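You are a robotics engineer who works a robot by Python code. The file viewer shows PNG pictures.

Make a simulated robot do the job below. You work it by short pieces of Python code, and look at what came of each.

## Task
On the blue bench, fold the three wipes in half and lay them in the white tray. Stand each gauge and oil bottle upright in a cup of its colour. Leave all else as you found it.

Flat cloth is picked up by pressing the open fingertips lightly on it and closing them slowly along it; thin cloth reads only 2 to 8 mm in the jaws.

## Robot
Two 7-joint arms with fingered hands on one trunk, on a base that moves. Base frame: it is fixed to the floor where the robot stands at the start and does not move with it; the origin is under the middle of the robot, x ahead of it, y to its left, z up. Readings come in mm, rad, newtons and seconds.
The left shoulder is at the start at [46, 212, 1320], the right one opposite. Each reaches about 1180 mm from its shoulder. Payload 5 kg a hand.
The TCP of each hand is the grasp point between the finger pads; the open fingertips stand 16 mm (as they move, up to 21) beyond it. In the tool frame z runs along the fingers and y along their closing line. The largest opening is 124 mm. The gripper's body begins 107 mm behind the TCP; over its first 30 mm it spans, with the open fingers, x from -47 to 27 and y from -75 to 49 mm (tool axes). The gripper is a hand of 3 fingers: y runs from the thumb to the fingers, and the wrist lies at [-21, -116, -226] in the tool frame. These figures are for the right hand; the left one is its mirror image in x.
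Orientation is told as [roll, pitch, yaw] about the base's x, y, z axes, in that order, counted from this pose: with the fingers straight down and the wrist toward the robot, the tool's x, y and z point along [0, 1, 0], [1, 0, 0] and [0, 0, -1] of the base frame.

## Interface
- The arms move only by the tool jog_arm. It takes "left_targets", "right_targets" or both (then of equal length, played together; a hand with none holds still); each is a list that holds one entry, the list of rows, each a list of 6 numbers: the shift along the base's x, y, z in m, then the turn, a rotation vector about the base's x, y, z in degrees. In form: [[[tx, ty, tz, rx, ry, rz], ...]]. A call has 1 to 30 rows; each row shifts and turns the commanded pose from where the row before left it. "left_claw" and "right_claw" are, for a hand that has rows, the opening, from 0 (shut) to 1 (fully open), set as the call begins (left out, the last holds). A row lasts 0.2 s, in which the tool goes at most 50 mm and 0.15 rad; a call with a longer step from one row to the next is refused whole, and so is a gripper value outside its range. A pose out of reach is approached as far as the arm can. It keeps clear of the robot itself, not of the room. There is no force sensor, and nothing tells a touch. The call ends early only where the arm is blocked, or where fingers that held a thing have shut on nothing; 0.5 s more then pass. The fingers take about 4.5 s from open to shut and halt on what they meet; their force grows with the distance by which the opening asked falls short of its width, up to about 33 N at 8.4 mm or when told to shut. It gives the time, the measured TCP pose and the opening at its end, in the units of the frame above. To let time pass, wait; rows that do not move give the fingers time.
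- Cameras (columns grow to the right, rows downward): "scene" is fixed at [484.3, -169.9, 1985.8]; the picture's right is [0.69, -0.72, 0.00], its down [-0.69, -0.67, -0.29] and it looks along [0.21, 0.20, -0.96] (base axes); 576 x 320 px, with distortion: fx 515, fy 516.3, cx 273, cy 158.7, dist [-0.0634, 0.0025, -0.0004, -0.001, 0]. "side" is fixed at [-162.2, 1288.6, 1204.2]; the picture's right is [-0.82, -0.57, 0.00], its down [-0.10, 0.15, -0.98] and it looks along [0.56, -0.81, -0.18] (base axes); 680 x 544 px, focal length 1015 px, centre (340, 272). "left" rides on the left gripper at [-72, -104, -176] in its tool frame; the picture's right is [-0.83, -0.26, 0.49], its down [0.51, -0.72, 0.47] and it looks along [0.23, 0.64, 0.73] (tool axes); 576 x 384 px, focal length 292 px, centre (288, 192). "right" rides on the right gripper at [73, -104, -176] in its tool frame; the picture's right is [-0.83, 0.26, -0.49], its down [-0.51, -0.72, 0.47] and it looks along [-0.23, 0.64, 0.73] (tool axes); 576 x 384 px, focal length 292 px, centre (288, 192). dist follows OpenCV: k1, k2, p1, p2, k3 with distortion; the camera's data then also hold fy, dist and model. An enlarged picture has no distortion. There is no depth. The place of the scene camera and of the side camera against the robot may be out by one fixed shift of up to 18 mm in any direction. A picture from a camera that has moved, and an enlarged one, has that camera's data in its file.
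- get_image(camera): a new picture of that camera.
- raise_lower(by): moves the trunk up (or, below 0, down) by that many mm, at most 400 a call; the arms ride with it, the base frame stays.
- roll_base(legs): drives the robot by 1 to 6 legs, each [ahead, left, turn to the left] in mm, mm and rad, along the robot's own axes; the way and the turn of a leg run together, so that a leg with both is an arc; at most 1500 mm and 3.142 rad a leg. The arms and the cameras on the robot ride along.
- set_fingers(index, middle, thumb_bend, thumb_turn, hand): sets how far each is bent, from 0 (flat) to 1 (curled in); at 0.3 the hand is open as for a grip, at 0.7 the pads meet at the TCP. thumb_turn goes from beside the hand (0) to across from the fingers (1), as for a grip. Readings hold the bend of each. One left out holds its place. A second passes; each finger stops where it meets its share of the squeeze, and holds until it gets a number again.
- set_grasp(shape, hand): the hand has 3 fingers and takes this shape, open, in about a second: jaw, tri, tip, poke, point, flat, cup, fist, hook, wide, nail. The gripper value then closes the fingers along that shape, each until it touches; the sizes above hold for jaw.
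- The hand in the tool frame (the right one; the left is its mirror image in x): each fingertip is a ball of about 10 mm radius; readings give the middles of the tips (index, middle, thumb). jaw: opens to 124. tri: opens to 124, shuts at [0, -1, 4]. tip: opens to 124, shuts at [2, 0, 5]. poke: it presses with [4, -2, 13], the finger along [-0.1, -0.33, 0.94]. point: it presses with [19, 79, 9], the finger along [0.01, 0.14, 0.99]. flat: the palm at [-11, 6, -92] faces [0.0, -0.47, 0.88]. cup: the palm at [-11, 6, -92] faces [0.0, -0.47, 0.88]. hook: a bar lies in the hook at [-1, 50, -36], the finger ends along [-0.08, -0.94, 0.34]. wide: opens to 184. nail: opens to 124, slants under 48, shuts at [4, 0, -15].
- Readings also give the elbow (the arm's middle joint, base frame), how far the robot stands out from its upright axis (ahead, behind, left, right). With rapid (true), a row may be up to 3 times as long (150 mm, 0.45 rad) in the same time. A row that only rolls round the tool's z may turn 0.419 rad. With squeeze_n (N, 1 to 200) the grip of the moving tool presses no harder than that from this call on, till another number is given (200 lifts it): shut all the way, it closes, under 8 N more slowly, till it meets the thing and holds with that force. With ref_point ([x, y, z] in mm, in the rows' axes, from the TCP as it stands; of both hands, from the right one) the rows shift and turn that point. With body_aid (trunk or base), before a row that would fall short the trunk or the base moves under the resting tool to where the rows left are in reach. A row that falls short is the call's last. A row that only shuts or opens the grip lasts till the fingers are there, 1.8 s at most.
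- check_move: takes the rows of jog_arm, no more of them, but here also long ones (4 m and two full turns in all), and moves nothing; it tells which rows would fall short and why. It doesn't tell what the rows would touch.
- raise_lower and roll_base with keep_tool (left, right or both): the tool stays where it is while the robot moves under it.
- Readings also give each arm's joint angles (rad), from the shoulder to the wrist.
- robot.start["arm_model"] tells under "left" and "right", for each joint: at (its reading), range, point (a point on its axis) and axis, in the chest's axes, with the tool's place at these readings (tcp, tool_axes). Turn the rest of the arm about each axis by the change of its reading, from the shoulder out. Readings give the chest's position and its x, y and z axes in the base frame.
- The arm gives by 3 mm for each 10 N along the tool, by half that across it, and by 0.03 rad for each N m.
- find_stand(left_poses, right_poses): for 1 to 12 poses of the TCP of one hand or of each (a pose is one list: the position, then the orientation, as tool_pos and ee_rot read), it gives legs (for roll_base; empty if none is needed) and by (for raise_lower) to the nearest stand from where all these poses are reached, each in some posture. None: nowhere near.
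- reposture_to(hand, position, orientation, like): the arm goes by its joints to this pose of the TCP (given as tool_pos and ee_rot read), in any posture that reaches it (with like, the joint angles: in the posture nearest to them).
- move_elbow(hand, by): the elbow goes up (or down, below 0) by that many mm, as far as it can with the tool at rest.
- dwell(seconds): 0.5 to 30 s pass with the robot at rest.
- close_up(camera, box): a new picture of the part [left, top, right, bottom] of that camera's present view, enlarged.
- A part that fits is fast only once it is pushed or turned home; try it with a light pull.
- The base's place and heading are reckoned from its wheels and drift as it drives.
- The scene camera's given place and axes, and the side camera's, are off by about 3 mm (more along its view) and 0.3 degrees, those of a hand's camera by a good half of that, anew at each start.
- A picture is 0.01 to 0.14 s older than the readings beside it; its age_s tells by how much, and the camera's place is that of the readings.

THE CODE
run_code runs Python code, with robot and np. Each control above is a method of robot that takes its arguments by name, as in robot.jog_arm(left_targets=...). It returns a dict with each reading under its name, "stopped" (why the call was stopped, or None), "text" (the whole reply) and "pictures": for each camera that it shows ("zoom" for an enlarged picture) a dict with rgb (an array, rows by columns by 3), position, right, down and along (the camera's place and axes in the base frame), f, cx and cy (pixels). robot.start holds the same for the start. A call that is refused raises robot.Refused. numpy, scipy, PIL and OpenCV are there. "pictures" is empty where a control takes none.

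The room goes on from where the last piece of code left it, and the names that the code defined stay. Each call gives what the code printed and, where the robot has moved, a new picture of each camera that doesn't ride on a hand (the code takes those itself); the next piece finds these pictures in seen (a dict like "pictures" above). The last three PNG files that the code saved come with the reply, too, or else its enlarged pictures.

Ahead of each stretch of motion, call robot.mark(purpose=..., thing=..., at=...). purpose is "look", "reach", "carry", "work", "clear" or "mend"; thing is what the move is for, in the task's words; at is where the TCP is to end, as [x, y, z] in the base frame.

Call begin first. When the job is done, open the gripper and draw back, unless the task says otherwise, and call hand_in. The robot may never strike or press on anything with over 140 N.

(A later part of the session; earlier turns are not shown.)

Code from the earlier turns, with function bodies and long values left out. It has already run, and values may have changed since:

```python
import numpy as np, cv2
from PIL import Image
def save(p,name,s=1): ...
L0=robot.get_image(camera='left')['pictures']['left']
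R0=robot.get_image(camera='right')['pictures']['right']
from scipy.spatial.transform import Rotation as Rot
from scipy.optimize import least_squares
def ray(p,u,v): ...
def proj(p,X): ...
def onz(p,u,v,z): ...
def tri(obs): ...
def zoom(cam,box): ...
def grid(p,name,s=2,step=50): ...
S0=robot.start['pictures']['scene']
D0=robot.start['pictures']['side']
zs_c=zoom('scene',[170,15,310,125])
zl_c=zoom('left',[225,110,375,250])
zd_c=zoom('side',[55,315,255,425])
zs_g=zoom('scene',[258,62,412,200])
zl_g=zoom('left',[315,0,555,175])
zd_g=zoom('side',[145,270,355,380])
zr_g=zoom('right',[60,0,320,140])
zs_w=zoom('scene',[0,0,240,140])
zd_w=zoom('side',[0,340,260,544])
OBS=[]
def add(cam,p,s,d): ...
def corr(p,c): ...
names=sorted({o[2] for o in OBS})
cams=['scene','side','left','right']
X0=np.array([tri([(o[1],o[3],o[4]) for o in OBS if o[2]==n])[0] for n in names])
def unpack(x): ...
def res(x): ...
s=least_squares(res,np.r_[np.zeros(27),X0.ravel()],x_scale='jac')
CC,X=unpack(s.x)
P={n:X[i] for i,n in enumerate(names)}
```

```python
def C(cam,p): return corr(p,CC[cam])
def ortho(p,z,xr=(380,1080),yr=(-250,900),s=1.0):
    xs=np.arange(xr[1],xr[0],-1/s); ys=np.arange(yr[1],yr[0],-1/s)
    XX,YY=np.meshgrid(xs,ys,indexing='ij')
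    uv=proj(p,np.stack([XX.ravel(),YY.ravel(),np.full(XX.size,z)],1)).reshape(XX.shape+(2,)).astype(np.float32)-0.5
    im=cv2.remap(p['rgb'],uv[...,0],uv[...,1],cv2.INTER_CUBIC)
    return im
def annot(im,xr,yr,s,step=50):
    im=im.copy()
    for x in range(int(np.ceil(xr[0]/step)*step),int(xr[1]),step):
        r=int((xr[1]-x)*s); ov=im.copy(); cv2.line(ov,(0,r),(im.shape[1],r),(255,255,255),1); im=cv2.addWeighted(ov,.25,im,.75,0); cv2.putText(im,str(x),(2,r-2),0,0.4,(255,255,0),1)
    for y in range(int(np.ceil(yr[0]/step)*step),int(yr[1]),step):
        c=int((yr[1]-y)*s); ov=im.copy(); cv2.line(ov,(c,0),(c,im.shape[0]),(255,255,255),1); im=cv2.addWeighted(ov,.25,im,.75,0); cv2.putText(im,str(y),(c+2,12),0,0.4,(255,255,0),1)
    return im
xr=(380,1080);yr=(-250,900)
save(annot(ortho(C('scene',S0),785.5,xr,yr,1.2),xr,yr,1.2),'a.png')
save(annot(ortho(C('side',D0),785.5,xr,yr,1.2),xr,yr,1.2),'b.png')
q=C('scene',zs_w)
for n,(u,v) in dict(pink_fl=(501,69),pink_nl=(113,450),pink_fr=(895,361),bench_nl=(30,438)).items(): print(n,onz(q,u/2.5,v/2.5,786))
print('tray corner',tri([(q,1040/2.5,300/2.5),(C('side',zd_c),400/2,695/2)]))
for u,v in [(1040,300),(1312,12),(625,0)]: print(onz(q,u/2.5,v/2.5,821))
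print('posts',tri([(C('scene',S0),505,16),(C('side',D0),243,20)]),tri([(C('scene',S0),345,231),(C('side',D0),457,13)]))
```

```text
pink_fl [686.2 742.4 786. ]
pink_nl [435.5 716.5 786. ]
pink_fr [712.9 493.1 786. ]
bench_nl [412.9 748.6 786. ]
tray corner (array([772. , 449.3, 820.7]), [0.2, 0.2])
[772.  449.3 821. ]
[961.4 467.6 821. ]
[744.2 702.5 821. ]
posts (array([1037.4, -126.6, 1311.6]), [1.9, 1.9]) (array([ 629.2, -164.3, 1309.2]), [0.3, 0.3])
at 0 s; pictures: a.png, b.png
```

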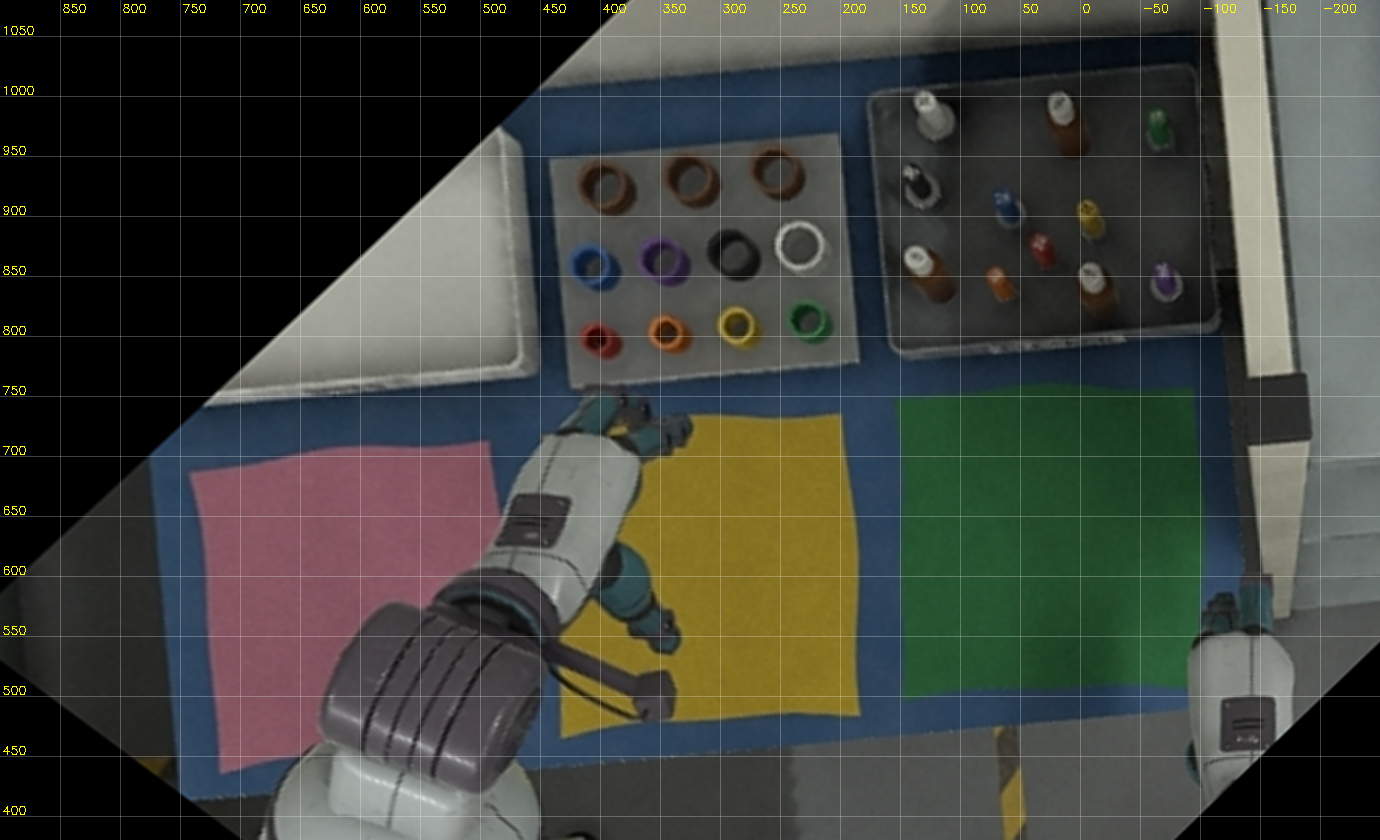

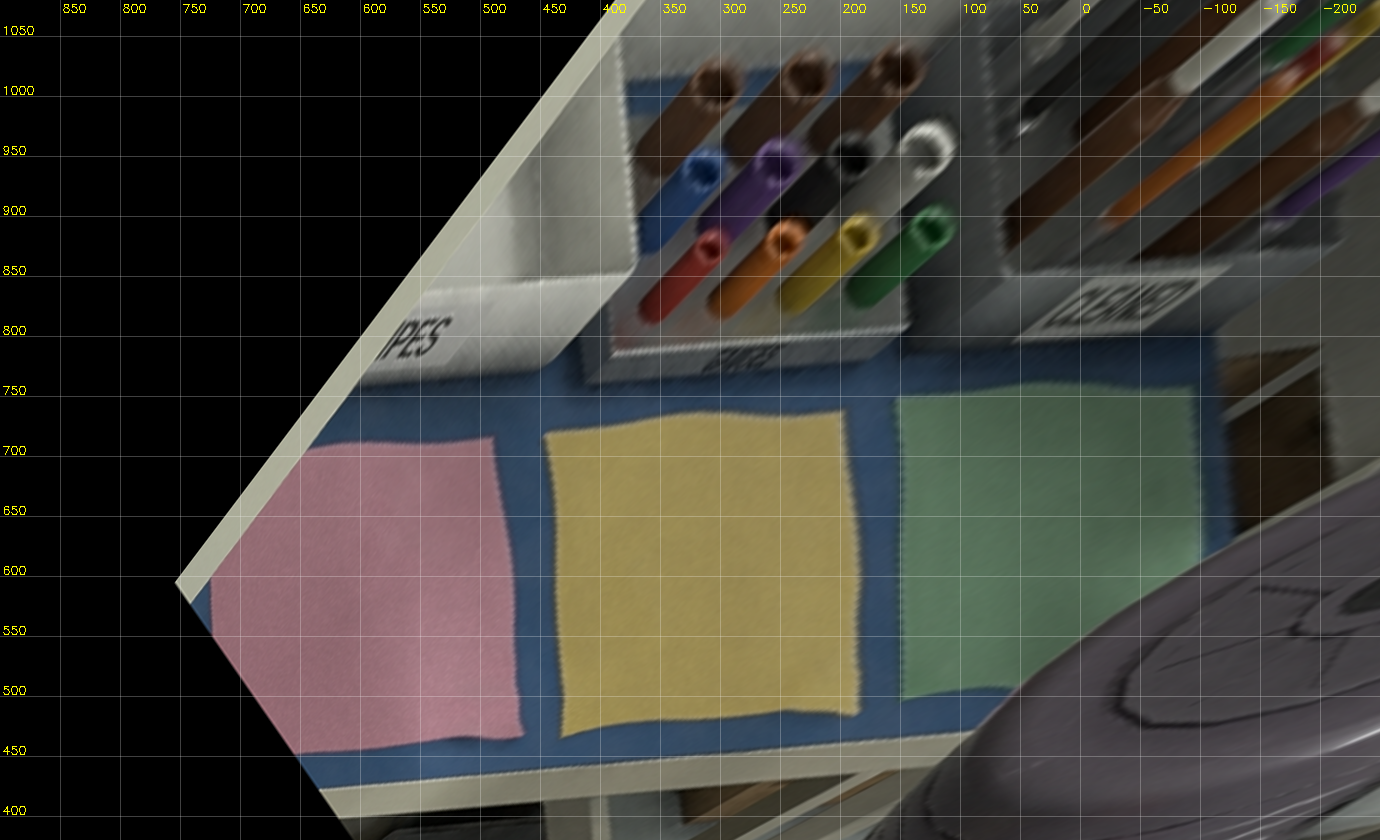

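```python
def bright(p,g=0.5): 
    a=(p['rgb'] if isinstance(p,dict) else p)/255.; return (255*a**g).astype(np.uint8)
za=zoom('scene',[0,0,200,320]); save(bright(za),'a.png',2.5)
zb=zoom('left',[0,264,180,384]); save(bright(zb,0.7),'b.png',2)
save(bright(D0,0.8),'c.png',1.6)
```

```text
at 0 s; pictures: a.png, b.png, c.png
```

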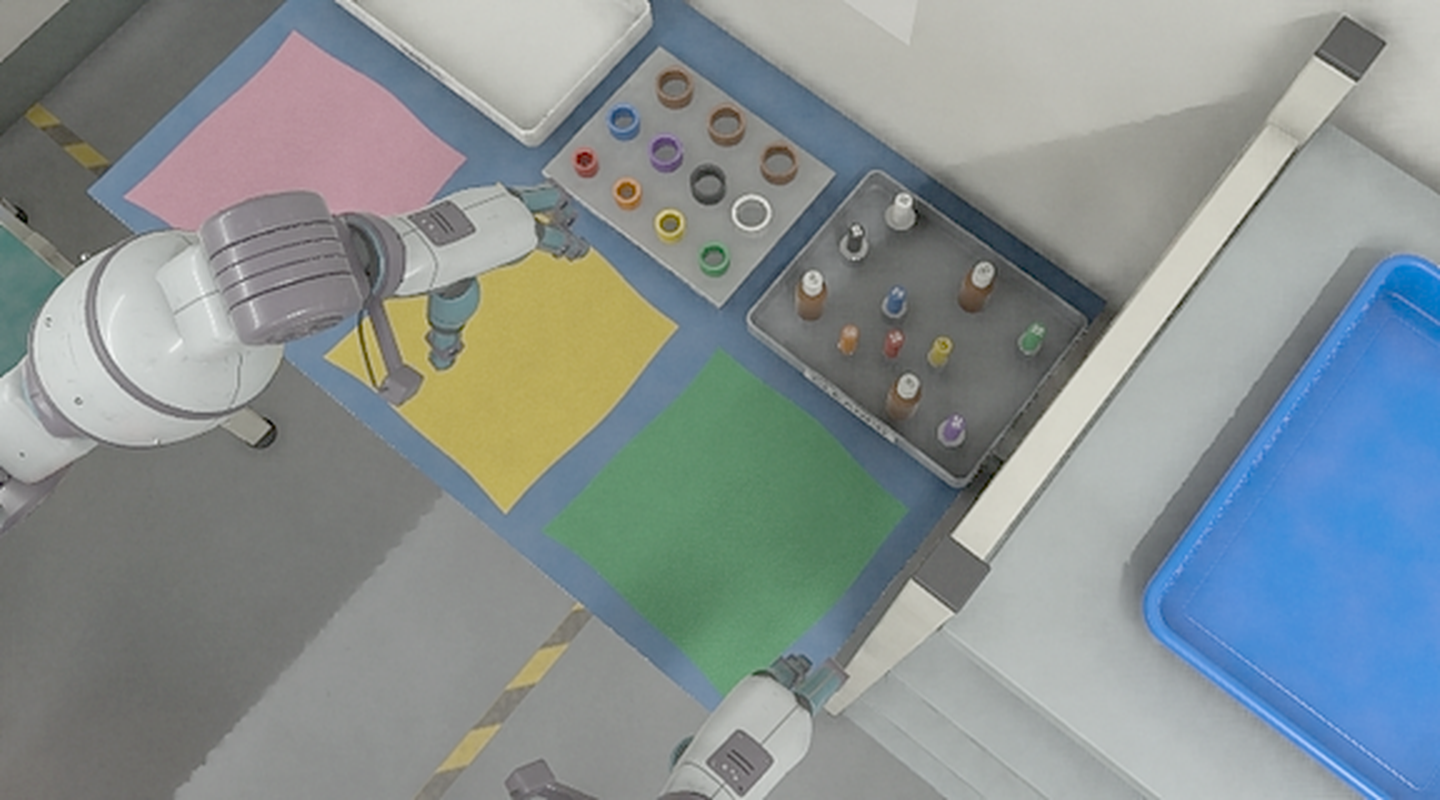

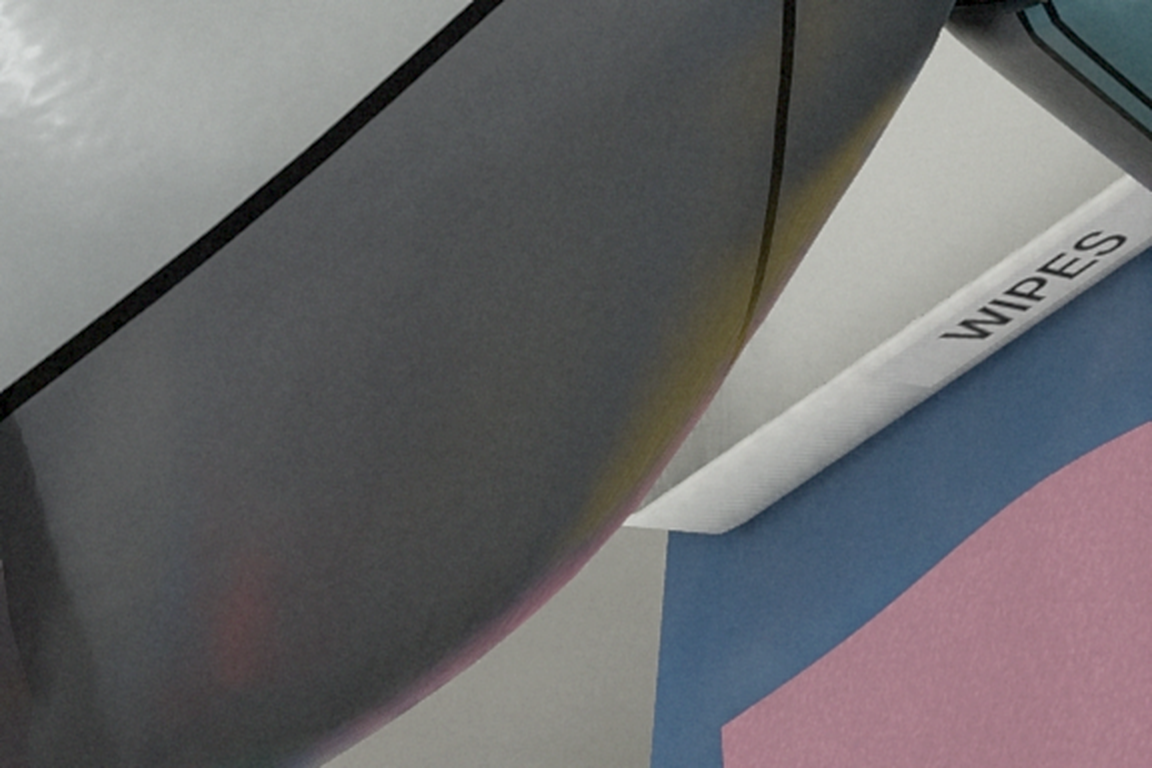

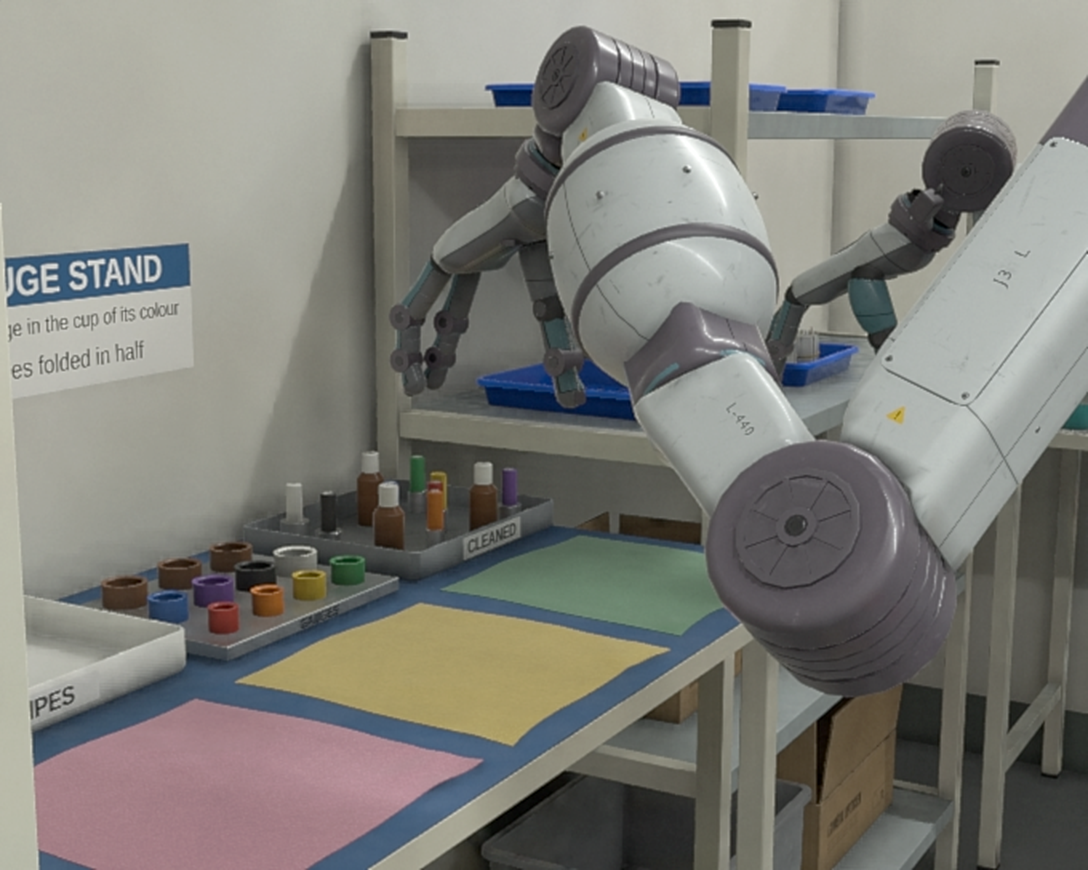

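```python
za2=zoom('scene',[0,60,130,200]); save(bright(za2),'a.png',2.5)
q=C('scene',za)
for n,(u,v) in dict(wheel=(265,432),w2=(18,212),w3=(85,258),wallA=(0,135),wallB=(160,0),tealA=(0,225),tealB=(62,275),tealC=(0,368)).items():
    print(n,[onz(q,u/2.5,v/2.5,z) for z in (0,100,400,600,780)])
xr=(-100,1300);yr=(-500,1500)
save(annot(bright(ortho(C('scene',S0),0,xr,yr,.7)),xr,yr,.7,100),'b.png')
q=C('left',zb); print(onz(q,725/2,533/2,785),onz(q,622/2,524/2,821),onz(q,722/2,727/2,786))
```

```text
wheel [array([300.8, 797. ,   0. ]), array([310.4, 748.3, 100. ]), array([338.9, 602.2, 400. ]), array([357.9, 504.9, 600. ]), array([375. , 417.3, 780. ])]
w2 [array([ 257. , 1406.2,    0. ]), array([ 268.7, 1326.8,  100. ]), array([ 303.9, 1088.6,  400. ]), array([327.3, 929.7, 600. ]), array([348.4, 786.8, 780. ])]
w3 [array([ 284.6, 1254.6,    0. ]), array([ 294.9, 1182.8,  100. ]), array([325.9, 967.5, 400. ]), array([346.6, 824. , 600. ]), array([365.2, 694.8, 780. ])]
wallA [array([ 323.6, 1549.2,    0. ]), array([ 331.9, 1462.6,  100. ]), array([ 357. , 1202.7,  400. ]), array([ 373.7, 1029.4,  600. ]), array([388.8, 873.5, 780. ])]
wallB [array([ 687.7, 1563.7,    0. ]), array([ 677.7, 1476.4,  100. ]), array([ 647.7, 1214.3,  400. ]), array([ 627.6, 1039.5,  600. ]), array([609.6, 882.3, 780. ])]
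tealA [array([ 221. , 1408.6,    0. ]), array([ 234.5, 1329. ,  100. ]), array([ 275.1, 1090.4,  400. ]), array([302.2, 931.3, 600. ]), array([326.6, 788.2, 780. ])]
tealB [array([ 238.7, 1257.6,    0. ]), array([ 251.3, 1185.7,  100. ]), array([289.3, 969.9, 400. ]), array([314.5, 826.1, 600. ]), array([337.3, 696.6, 780. ])]
tealC [array([  67.1, 1197.5,    0. ]), array([  88.4, 1128.7,  100. ]), array([152.3, 922. , 400. ]), array([194.9, 784.2, 600. ]), array([233.3, 660.2, 780. ])]
[745.5 751.4 785. ] [743.1 745.9 821. ] [689.5 741.4 786. ]
at 0 s; pictures: a.png, b.png
```

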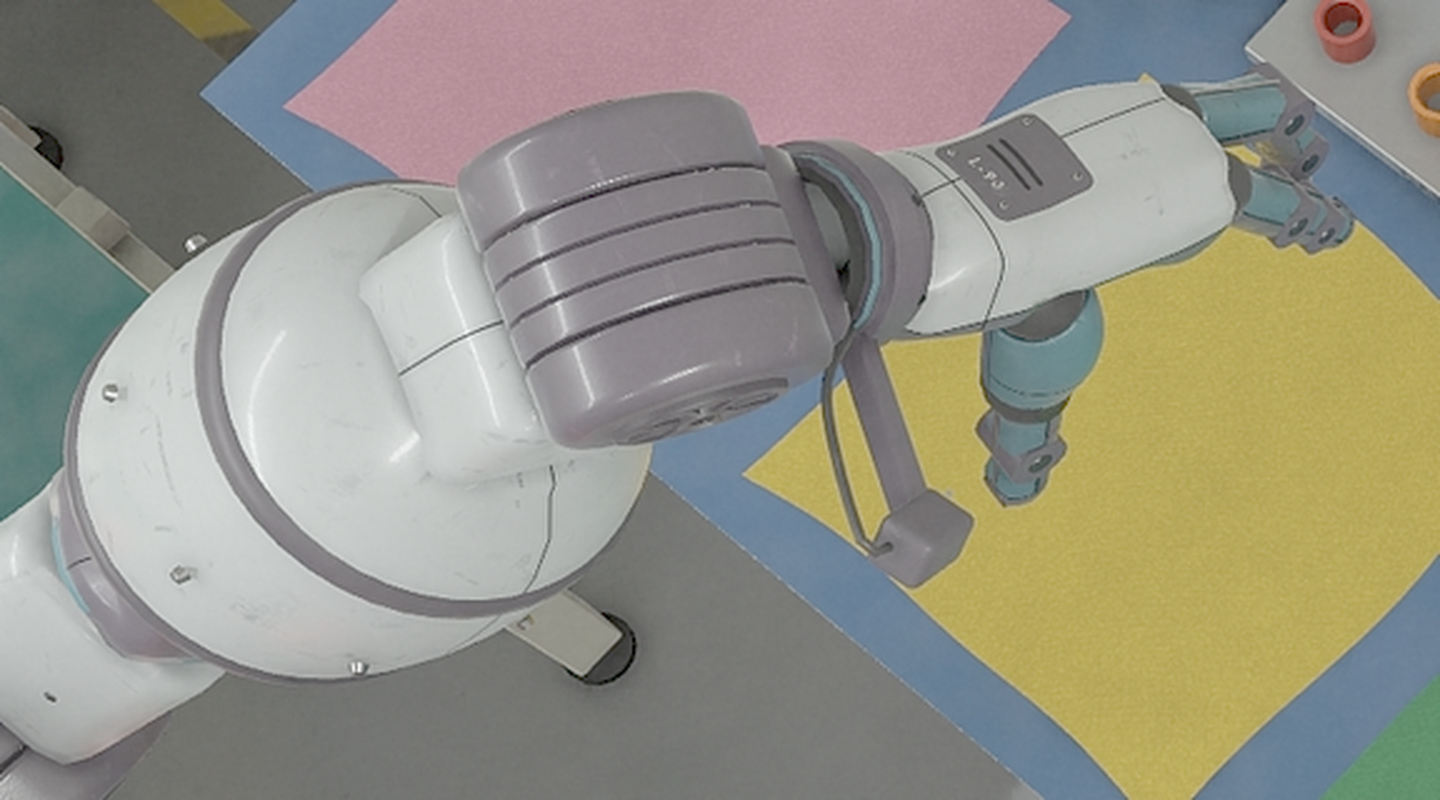

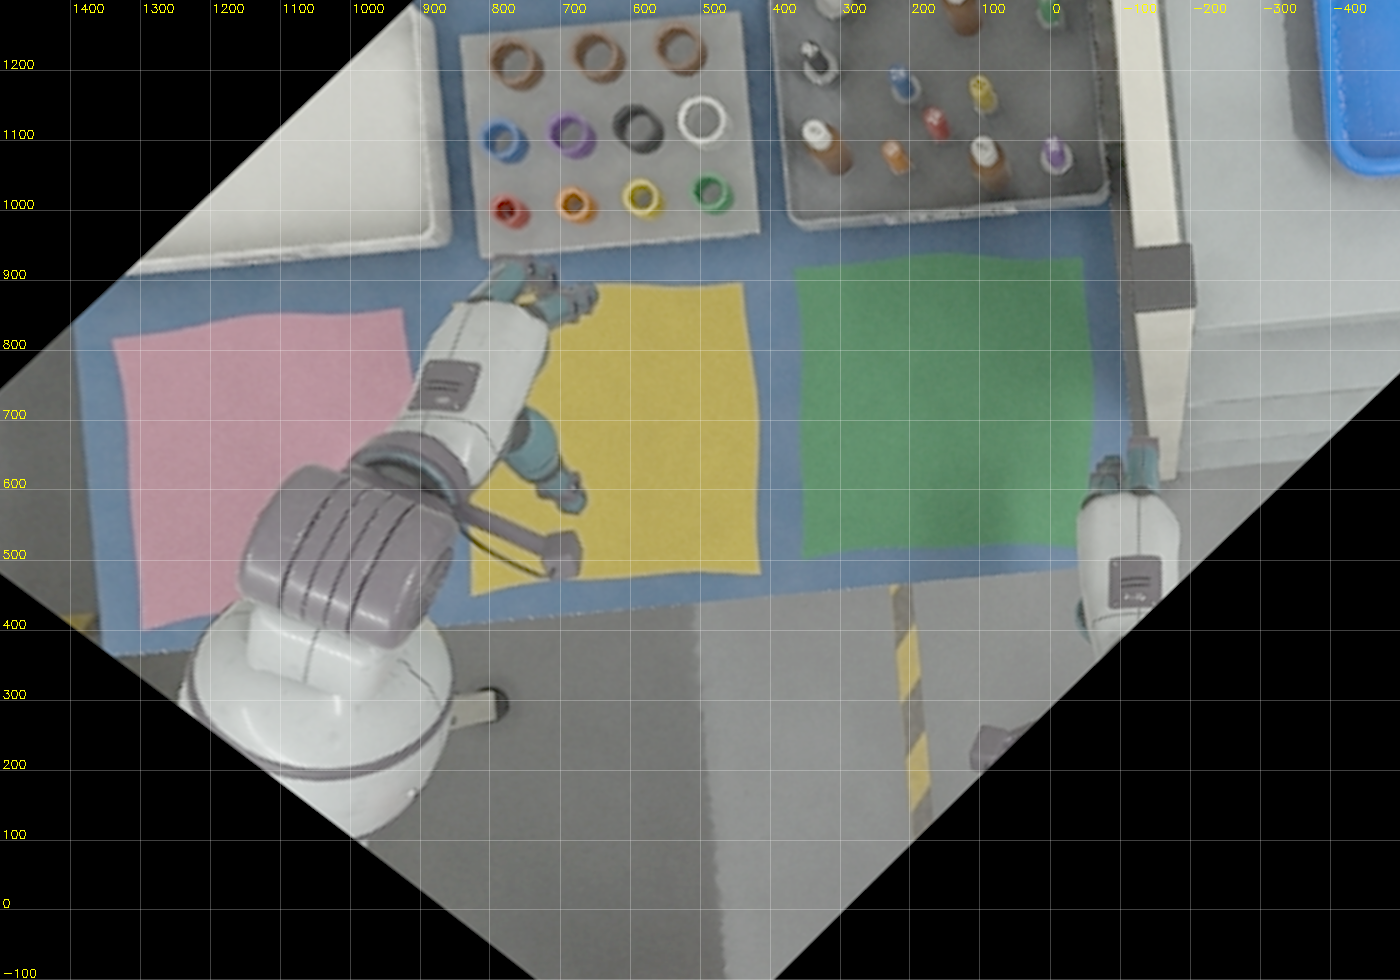

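```python
R_DOWN=np.array([[0,1,0],[1,0,0],[0,0,-1.]]).T
def Rm(rpy): return Rot.from_euler('xyz',rpy).as_matrix()@R_DOWN
d2r=np.radians
ST=robot.start
def poses(c,ang,z,half=95,toe=11):
    v=np.array([-np.sin(d2r(ang)),np.cos(d2r(ang))])
    return [*(np.array(c)+half*v),z,0,0,d2r(ang-toe)],[*(np.array(c)-half*v),z,0,0,d2r(ang+toe)]
Ls=[];Rs=[]
for c,a,z in [((630,27),2,800),((603,315),4,800),((578,603),6,800),((925,615),5.4,940),((805,603),5.4,810)]:
    l,r=poses(c,a,z); Ls.append([float(x) for x in l]);Rs.append([float(x) for x in r])
r=robot.find_stand(left_poses=Ls,right_poses=Rs); print(r['text'])
r=robot.check_move(left_targets=[[[0,0.2,0,0,0,0],[0.2,0,-0.1,0,0,0]]]); print(r)
```

```text
legs: [[0.0, 375.0, 0.0]]
by: -200.0
{'stopped': None, 'text': 'every row is in reach\nleft fingertips at the last pose, as now bent (base frame): [[879.0, 443.0, 899.0], [880.0, 468.0, 898.0], [737.0, 454.0, 901.0]]', 'every row is in reach': '', 'left fingertips at the last pose, as now bent (base frame)': [[879.0, 443.0, 899.0], [880.0, 468.0, 898.0], [737.0, 454.0, 901.0]], 'pictures': {}}
at 0 s; pictures: scene, side
```

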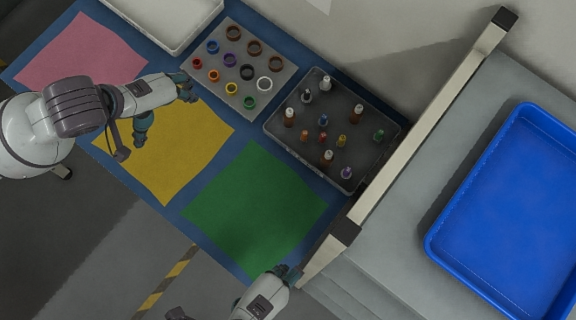

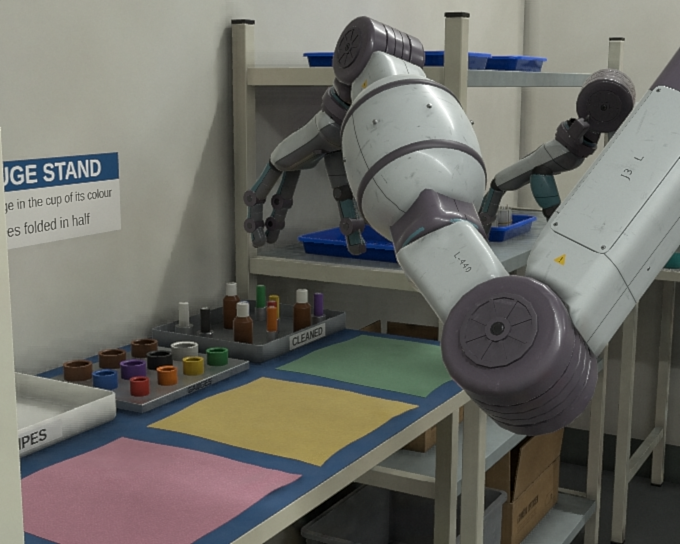

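```python
AM=ST['arm_model']
def fk(h,q,chest=None):
    m=AM[h]; R=np.eye(3); t=np.zeros(3); pts=[]; axs=[]
    for i in range(7):
        p=np.array(m['point'][i]); a=np.array(m['axis'][i]); a=a/np.linalg.norm(a)
        pts.append(R@p+t); axs.append(R@a)
        Ri=Rot.from_rotvec(a*(q[i]-m['at'][i])).as_matrix()
        t=R@(p-Ri@p)+t; R=R@Ri
    tcp=R@np.array(m['tcp'])+t; Rt=R@np.array(m['tool_axes']).T
    cp,cR=chest
    return cR@tcp+cp,cR@Rt,np.array(pts)@cR.T+cp,np.array(axs)@cR.T
CH0=(np.array(ST['chest position']),np.array(ST['chest axes']).T)
print(fk('left',ST['left_joint angles'],CH0)[0],fk('right',ST['right_joint angles'],CH0)[0])
def chest_at(bx,by,th,dz):
    Rz=Rot.from_euler('z',th).as_matrix()
    return (Rz@CH0[0]+[bx,by,dz],Rz@CH0[1])
def ik(h,pos,R,q0,chest,it=60):
    q=np.array(q0,float); rg=np.array(AM[h]['range'])
    for _ in range(it):
        p,Rt,pts,axs=fk(h,q,chest)
        e=np.r_[(pos-p)/300,Rot.from_matrix(R@Rt.T).as_rotvec()]
        if np.linalg.norm(e)<1e-3: break
        J=np.r_[np.cross(axs,p-pts).T/300,axs.T]
        mg=np.minimum(q-rg[:,0],rg[:,1]-q); W=np.diag(np.clip(mg/0.3,0.02,1))
        dq=W@J.T@np.linalg.solve(J@W@J.T+1e-3*np.eye(6),e)
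        dq*=min(1,0.15/np.abs(dq).max()); q=np.clip(q+dq,rg[:,0],rg[:,1])
    return q,np.linalg.norm(e),pts
np.set_printoptions(precision=2)
for st in [(0,375,0,-200),(60,250,0.15,0),(80,250,0.09,-60),(100,280,0.09,0),(50,300,0.09,-100)]:
    print('stand',st); ch=chest_at(*st)
    for h,PP in(('left',Ls),('right',Rs)):
        q=ST[h+'_joint angles']
        for p in PP:
            q,e,pts=ik(h,np.array(p[:3]),Rm(p[3:]),q,ch)
            print(' ',h,np.round(p[:3]),'e %.3f'%e,q,'elbow',pts[3].round())
```

```text
[ 608.3  253.3 1002.7] [ 491.7 -135.5  950.6]
stand (0, 375, 0, -200)
  left [627. 122. 800.] e 0.000 [ 1.04 -0.12 -0.91  1.76  0.04 -1.83  0.8 ] elbow [372. 500. 779.]
  left [596. 410. 800.] e 0.000 [ 0.84  0.34 -0.61  2.23  0.27 -1.88  0.66] elbow [299. 726. 737.]
  left [568. 697. 800.] e 0.000 [ 0.48  0.77 -0.02  2.3   0.7  -1.61  0.42] elbow [134. 918. 785.]
  left [916. 710. 940.] e 0.000 [ 1.37  0.5  -0.38  1.31  0.65 -1.54  0.11] elbow [430. 806. 934.]
  left [796. 698. 810.] e 0.000 [ 0.98  0.62 -0.31  1.71  0.64 -1.5   0.25] elbow [313. 855. 826.]
  right [633. -68. 800.] e 0.000 [ 0.6   0.54  0.28  1.99  0.74 -1.71 -0.17] elbow [188. -91. 739.]
  right [610. 220. 800.] e 0.000 [ 0.67  0.29 -0.19  2.24  0.39 -1.84  0.18] elbow [237.  32. 700.]
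  right [588. 509. 800.] e 0.000 [ 0.81 -0.05 -0.68  2.07  0.01 -1.88  0.43] elbow [292. 209. 710.]
  right [934. 520. 940.] e 0.000 [ 1.48 -0.2  -0.41  1.01  0.2  -1.49  0.22] elbow [486. 274. 963.]
  right [814. 508. 810.] e 0.000 [ 1.1  -0.12 -0.5   1.48  0.12 -1.58  0.29] elbow [400. 238. 804.]
stand (60, 250, 0.15, 0)
  left [627. 122. 800.] e 0.000 [ 0.67  0.05 -0.97  1.85 -0.09 -1.5   0.69] elbow [256. 487. 877.]
  left [596. 410. 800.] e 0.000 [ 0.53  0.56 -0.67  2.14  0.24 -1.35  0.59] elbow [150. 715. 917.]
  left [568. 697. 800.] e 0.000 [ 0.3   1.07 -0.35  2.03  0.71 -0.9   0.42] elbow [  41.  879. 1077.]
  left [916. 710. 940.] e 0.000 [ 1.21  0.59 -0.59  1.22  0.83 -1.17  0.01] elbow [ 368.  761. 1082.]
  left [796. 698. 810.] e 0.000 [ 0.87  0.72 -0.56  1.5   0.78 -1.03  0.13] elbow [ 245.  796. 1017.]
  right [633. -68. 800.] e 0.000 [ 0.08  0.5   0.23  2.12  0.56 -1.26  0.01] elbow [ 106. -195.  907.]
  right [610. 220. 800.] e 0.000 [ 0.25  0.18 -0.28  2.19  0.02 -1.44  0.24] elbow [150. -29. 847.]
  right [588. 509. 800.] e 0.000 [ 0.41 -0.19 -0.65  1.85 -0.38 -1.45  0.42] elbow [190. 167. 858.]
  right [934. 520. 940.] e 0.000 [ 1.15 -0.27 -0.32  1.09 -0.12 -1.33  0.28] elbow [ 474.  237. 1035.]
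  right [814. 508. 810.] e 0.000 [ 0.8  -0.23 -0.41  1.37 -0.21 -1.29  0.32] elbow [358. 207. 926.]
stand (80, 250, 0.09, -60)
  left [627. 122. 800.] e 0.000 [ 0.71  0.08 -0.95  1.99 -0.07 -1.66  0.72] elbow [303. 493. 823.]
  left [596. 410. 800.] e 0.000 [ 0.5   0.61 -0.58  2.3   0.28 -1.48  0.63] elbow [185. 732. 869.]
  left [568. 697. 800.] e 0.000 [ 0.04  1.18 -0.05  2.17  0.77 -0.92  0.5 ] elbow [  49.  902. 1072.]
  left [916. 710. 940.] e 0.000 [ 1.17  0.7  -0.51  1.38  0.86 -1.28  0.07] elbow [ 382.  786. 1034.]
  left [796. 698. 810.] e 0.000 [ 0.8   0.84 -0.45  1.67  0.82 -1.11  0.21] elbow [254. 826. 980.]
  right [633. -68. 800.] e 0.000 [ 0.16  0.48  0.22  2.22  0.58 -1.42  0.01] elbow [ 130. -189.  840.]
  right [610. 220. 800.] e 0.000 [ 0.33  0.18 -0.35  2.29  0.03 -1.6   0.25] elbow [187. -29. 788.]
  right [588. 509. 800.] e 0.000 [ 0.48 -0.19 -0.76  1.93 -0.36 -1.6   0.44] elbow [230. 166. 804.]
  right [934. 520. 940.] e 0.000 [ 1.19 -0.31 -0.39  1.15 -0.08 -1.44  0.3 ] elbow [496. 232. 993.]
  right [814. 508. 810.] e 0.000 [ 0.83 -0.26 -0.49  1.46 -0.19 -1.41  0.34] elbow [381. 204. 875.]
stand (100, 280, 0.09, 0)
  left [627. 122. 800.] e 0.000 [ 0.63  0.06 -0.99  1.91 -0.16 -1.55  0.75] elbow [287. 507. 868.]
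  left [596. 410. 800.] e 0.000 [ 0.45  0.6  -0.69  2.24  0.15 -1.38  0.69] elbow [182. 751. 918.]
  left [568. 697. 800.] e 0.000 [ 0.09  1.2  -0.28  2.16  0.57 -0.82  0.67] elbow [  78.  935. 1135.]
  left [916. 710. 940.] e 0.000 [ 1.09  0.72 -0.57  1.45  0.83 -1.19  0.16] elbow [ 377.  821. 1072.]
  left [796. 698. 810.] e 0.000 [ 0.74  0.85 -0.54  1.68  0.74 -1.01  0.3 ] elbow [ 257.  854. 1030.]
  right [633. -68. 800.] e 0.000 [ 0.03  0.52  0.24  2.15  0.61 -1.24 -0.04] elbow [ 101. -177.  916.]
  right [610. 220. 800.] e 0.000 [ 0.18  0.2  -0.28  2.26  0.03 -1.43  0.19] elbow [140. -13. 849.]
  right [588. 509. 800.] e 0.000 [ 0.32 -0.18 -0.69  1.95 -0.41 -1.45  0.37] elbow [179. 183. 853.]
  right [934. 520. 940.] e 0.000 [ 1.05 -0.3  -0.34  1.25 -0.14 -1.4   0.24] elbow [ 477.  253. 1003.]
  right [814. 508. 810.] e 0.000 [ 0.7  -0.25 -0.44  1.5  -0.23 -1.33  0.27] elbow [353. 226. 906.]
stand (50, 300, 0.09, -100)
  left [627. 122. 800.] e 0.000 [ 0.82 -0.02 -0.97  1.89 -0.04 -1.71  0.75] elbow [325. 498. 810.]
  left [596. 410. 800.] e 0.000 [ 0.64  0.49 -0.64  2.27  0.26 -1.62  0.63] elbow [219. 733. 817.]
  left [568. 697. 800.] e 0.000 [ 0.26  1.01 -0.12  2.22  0.74 -1.17  0.46] elbow [ 59. 918. 961.]
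  left [916. 710. 940.] e 0.000 [ 1.25  0.59 -0.49  1.35  0.77 -1.37  0.1 ] elbow [ 396.  798. 1000.]
  left [796. 698. 810.] e 0.000 [ 0.88  0.73 -0.44  1.68  0.74 -1.24  0.23] elbow [268. 841. 925.]
  right [633. -68. 800.] e 0.000 [ 0.25  0.51  0.31  2.16  0.67 -1.51 -0.07] elbow [ 141. -150.  807.]
  right [610. 220. 800.] e 0.000 [ 0.41  0.25 -0.25  2.3   0.17 -1.67  0.23] elbow [199. -11. 759.]
  right [588. 509. 800.] e 0.000 [ 0.57 -0.11 -0.71  2.02 -0.24 -1.7   0.43] elbow [248. 182. 768.]
  right [934. 520. 940.] e 0.000 [ 1.26 -0.23 -0.37  1.17  0.01 -1.48  0.27] elbow [495. 250. 972.]
  right [814. 508. 810.] e 0.000 [ 0.9  -0.18 -0.47  1.51 -0.08 -1.48  0.31] elbow [387. 218. 845.]
at 0 s; pictures: none, as the robot has not moved
```

```python
from scipy.ndimage import gaussian_filter1d
from scipy.spatial.transform import Slerp
LAST=dict(ST)
def meas(h,r=None):
    r=r or LAST
    return np.array(r[h+'_tool_pos'],float),Rm(r[h+'_ee_rot'])
CMD={h:meas(h) for h in('left','right')}
def Rd(yaw=0,pitch=0,roll=0): return Rm(d2r([roll,pitch,yaw]))
def plan(W,v=40,rnd=25,vend=None,wmax=7.5,acc=14):
    # W: {hand:[(pos,R or None),...]} -> rows, rounded corners, eased speed
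    hs=list(W); pts={}; rots={}
    for h in hs:
        p=[CMD[h][0]]; R=[CMD[h][1]]
        for w in W[h]:
            p.append(np.array(w[0],float)); R.append(R[-1] if w[1] is None else w[1])
        pts[h]=np.array(p); rots[h]=Rot.from_matrix(np.array(R))
    seg=np.max([np.maximum(np.linalg.norm(np.diff(pts[h],axis=0),axis=1),np.degrees((rots[h][1:]*rots[h][:-1].inv()).magnitude())*v/wmax) for h in hs],axis=0)+1e-3
    S=np.r_[0,np.cumsum(seg)]; T=S[-1]; ss=np.linspace(0,T,max(int(T*2),10)); ds=ss[1]
    vend=vend or acc
    vv=np.minimum(v,np.minimum(np.sqrt((acc*.6)**2+2*acc*ss),np.sqrt((vend*.6)**2+2*vend*(T-ss))))
    tt=np.r_[0,np.cumsum(ds/vv[1:])]; n=max(1,int(np.ceil(tt[-1]))); sk=np.interp(np.linspace(0,tt[-1],n+1),tt,ss)
    out={}
    for h in hs:
        d=np.stack([np.interp(ss,S,pts[h][:,i]) for i in range(3)],1)
        if rnd>0 and len(S)>2:
            k=len(d)-1; e=np.r_[2*d[0]-d[:0:-1],d,2*d[-1]-d[-2::-1]]
            d=gaussian_filter1d(e,rnd/2/ds,axis=0,mode='nearest')[k:2*k+1]; d[0]=pts[h][0]; d[-1]=pts[h][-1]
        pp=np.stack([np.interp(sk,ss,d[:,i]) for i in range(3)],1)
        rr=Slerp(S,rots[h])(np.clip(sk,0,T))
        out[h]=np.c_[np.diff(pp,axis=0)/1000,np.degrees((rr[1:]*rr[:-1].inv()).as_rotvec())]
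    return out
def show(r,hs=('left','right')):
    print('t',r['time_s'],'stopped',r['stopped'])
    for h in hs:
        p,R=meas(h,r)
        print(' ',h,p,'err',(p-CMD[h][0]).round(1),'rot',np.degrees(r[h+'_ee_rot']).round(1),'gap',r[h+'_finger_gap'],'bend',r[h+'_bend'],'tips',r[h+'_fingertips'],'elbow',r[h+'_elbow'])
def run(rows,claw=None,quiet=False,**kw):
    global LAST
    n=len(next(iter(rows.values()))); k=int(np.ceil(n/30)); b=np.linspace(0,n,k+1).astype(int)
    for i in range(k):
        a={h+'_targets':[np.round(np.array(rows[h],float)[b[i]:b[i+1]],6).tolist()] for h in rows}
        if claw is not None and i==0:
            for h in rows:
                c=claw[h] if isinstance(claw,dict) else claw
                if c is not None: a[h+'_claw']=float(c)
        r=robot.jog_arm(**a,**kw); LAST=r
        for h in rows:
            p,R=CMD[h]
            for w in np.array(rows[h],float)[b[i]:b[i+1]]:
                p=p+w[:3]*1000; R=Rot.from_rotvec(d2r(w[3:])).as_matrix()@R
            CMD[h]=(p,R)
        if r['stopped']:
            show(r,list(rows)); print(r['text'])
            for h in rows: CMD[h]=meas(h)
            raise RuntimeError('stopped')
    if not quiet: show(r,list(rows))
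    return r
def chk(rows):
    n=len(next(iter(rows.values()))); 
    if n>30:
        k=int(np.ceil(n/30)); rows={h:np.array([w[i:i+k].sum(0) for i in range(0,n,k)]) for h,w in rows.items()}
    r=robot.check_move(**{h+'_targets':[np.round(rows[h],6).tolist()] for h in rows}); print(n,'rows:',r['text']); return r
def pic(cam): return robot.get_image(camera=cam)['pictures'][cam]
def mark(p,t,at): robot.mark(purpose=p,thing=t,at=[float(round(x,1)) for x in at])
# wipes
q=C('right',R0)
print('green near right',onz(q,395/2,548/2,785),'bench corner',onz(q,450/2,601/2,784))
q=C('left',L0); print('green near left',onz(q,1049/2,757/2,786))
def mask(im,col):
    hsv=cv2.cvtColor(cv2.GaussianBlur(im,(0,0),1.2),cv2.COLOR_RGB2HSV).astype(int); H,Sa,V=hsv[...,0],hsv[...,1],hsv[...,2]
    m={'green':(H>50)&(H<85)&(Sa>60),'yellow':(H>17)&(H<35)&(Sa>100),'pink':((H>155)|(H<4))&(Sa>60)}[col].astype(np.uint8)
    n,lab,stt,_=cv2.connectedComponentsWithStats(m); return lab==(1+np.argmax(stt[1:,4]))
xr=(380,1080);yr=(-250,900)
o=ortho(C('scene',S0),785.5,xr,yr,1); m=mask(o,'green')
for y in (150,140,120,80,30,-20,-60,-80):
    c=np.where(m[:,yr[1]-y])[0]; print(y,xr[1]-c.min(),xr[1]-c.max(),xr[1]-(c.min()+c.max())/2) if len(c) else None
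for x in (600,630,660):
    c=np.where(m[xr[1]-x])[0]; print(x,yr[1]-c.min(),yr[1]-c.max())
```

```text
green near right [ 505.93 -100.33  785.  ] bench corner [ 492.66 -142.64  784.  ]
green near left [497.71 148.46 786.  ]
150 748 715 731.5
140 749 498 623.5
120 750 503 626.5
80 754 507 630.5
30 760 507 633.5
-20 757 510 633.5
-60 755 510 632.5
-80 756 508 632.0
600 149 -101
630 148 -103
660 147 -103
at 0 s; pictures: none, as the robot has not moved
```

```python
rows=plan({'left':[((618,165,925),Rd(-6)),((627.5,117,835),Rd(-10))],'right':[((560,-80,905),Rd(6)),((632,-72,835),Rd(12))]},v=30,rnd=50)
r=chk(rows)
if 'every row is in reach' in r['text']:
    mark('reach','green wipe',(632,-72,835))
    run(rows,claw=0.47)
    L1=pic('left');R1=pic('right'); save(L1,'l.png',2);save(R1,'r.png',2)
```

```text
9 rows: every row is in reach
left fingertips at the last pose, as now bent (base frame): [[696.0, 96.0, 831.0], [701.0, 120.0, 830.0], [557.0, 129.0, 833.0]]
right fingertips at the last pose, as now bent (base frame): [[700.0, -48.0, 831.0], [706.0, -73.0, 830.0], [562.0, -87.0, 833.0]]
t 2.3 stopped None
  left [628.6 116.9 835.2] err [ 1.1 -0.1  0.2] rot [ 0.   0.2 -9.7] gap 59.8 bend [0.51, 0.51, 0.51, 1.0] tips [[-7.4, 38.9, 5.0], [15.2, 39.1, 4.6], [-0.4, -39.9, 3.8]] elbow [187.0, 404.7, 904.0]
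  right [631.9 -71.8 835.4] err [-0.1  0.2  0.4] rot [-0.1 -0.1 12.3] gap 57.9 bend [0.51, 0.51, 0.51, 1.0] tips [[7.9, 37.8, 4.4], [-15.1, 39.5, 4.8], [-0.2, -40.6, 2.9]] elbow [174.0, -311.0, 867.9]
at 2 s; pictures: scene, side, l.png, r.png
```

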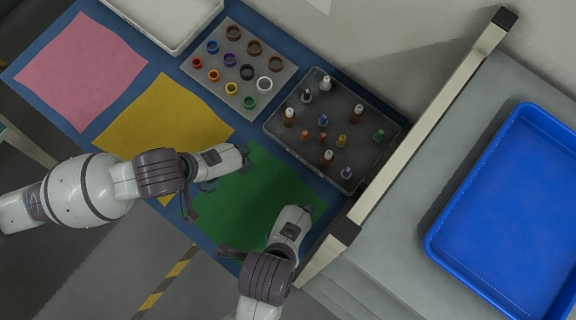

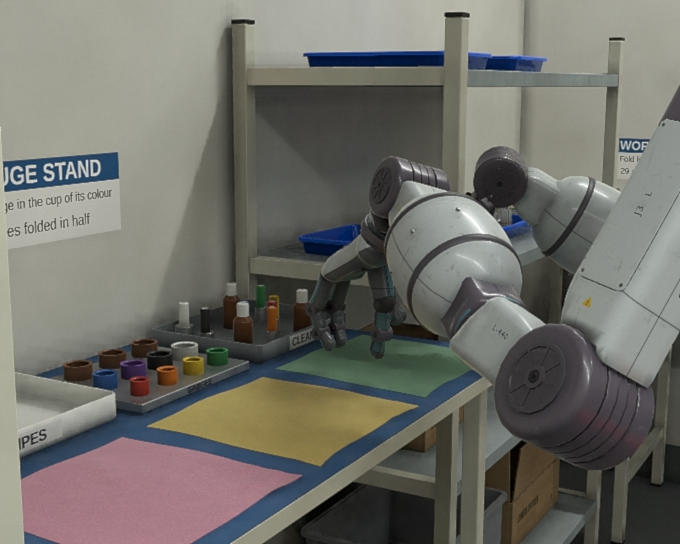

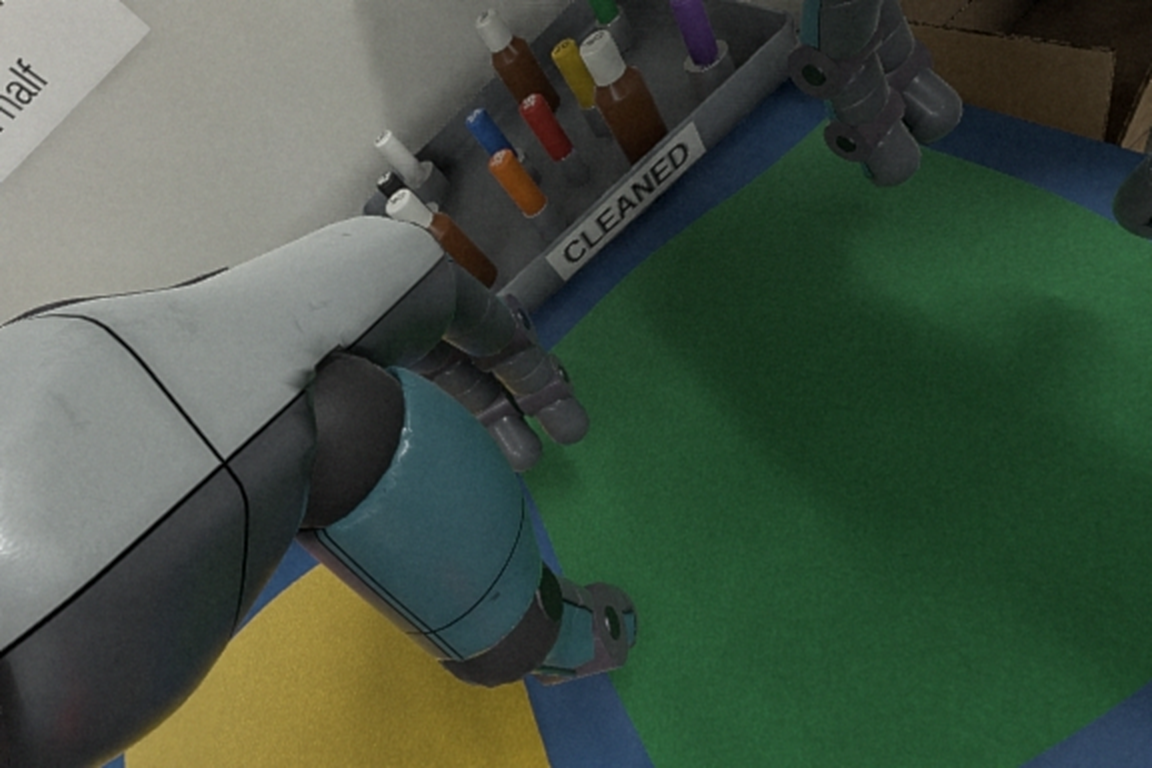

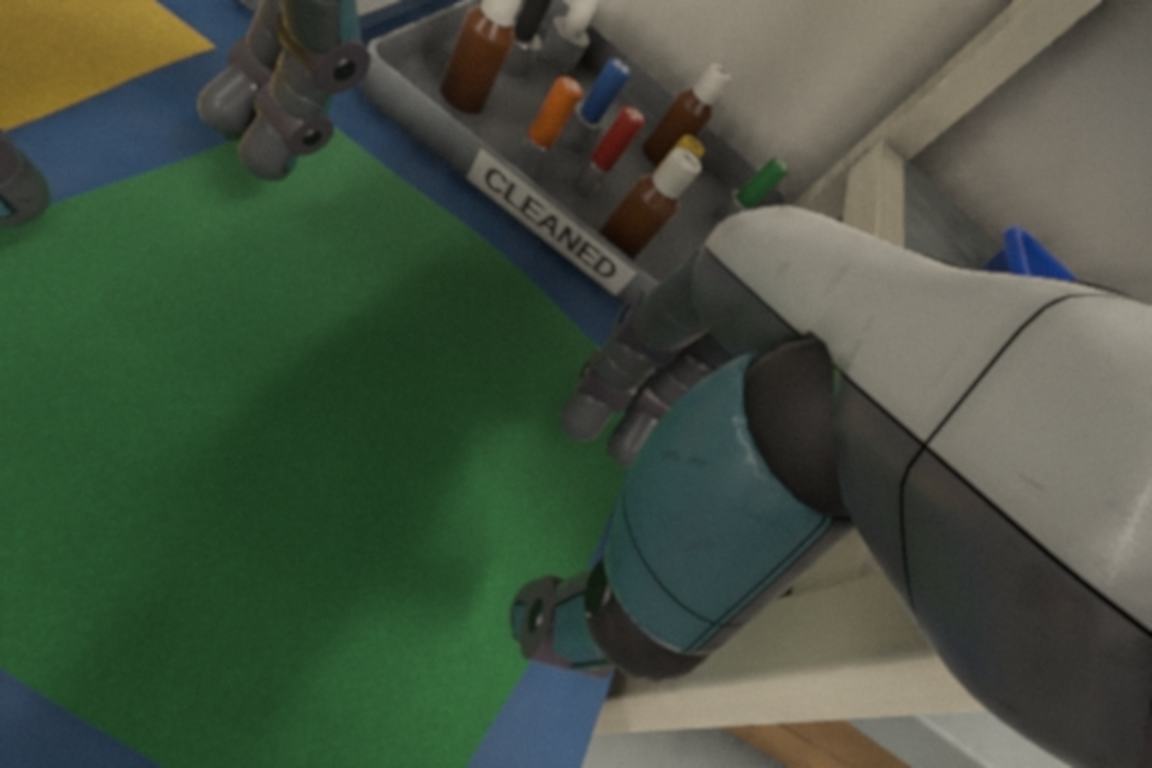

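```python
def tips(h,r=None):
    r=r or LAST; p,R=meas(h,r); return np.array(r[h+'_fingertips'])@R.T+p
def overlay(p,pts,name,s=2,rad=10):
    im=cv2.resize(p['rgb'],None,fx=s,fy=s,interpolation=cv2.INTER_CUBIC)
    for X in pts:
        uv=proj(p,X)*s; rr=rad*p['f']/((X-p['position'])@p['along'])*s
        cv2.circle(im,(int(uv[0]*16-8),int(uv[1]*16-8)),int(rr*16),(255,0,0),1,cv2.LINE_AA,4)
    Image.fromarray(im).save(name)
zz=zoom('side',[295,290,415,386]); overlay(C('side',zz),list(tips('left')),'a.png',1.5)
za=zoom('scene',[0,90,120,200]); save(bright(za),'b.png',2)
save(zoom('side',[590,120,680,192]),'c.png')
```

```text
at 2 s; pictures: a.png, b.png, c.png
```

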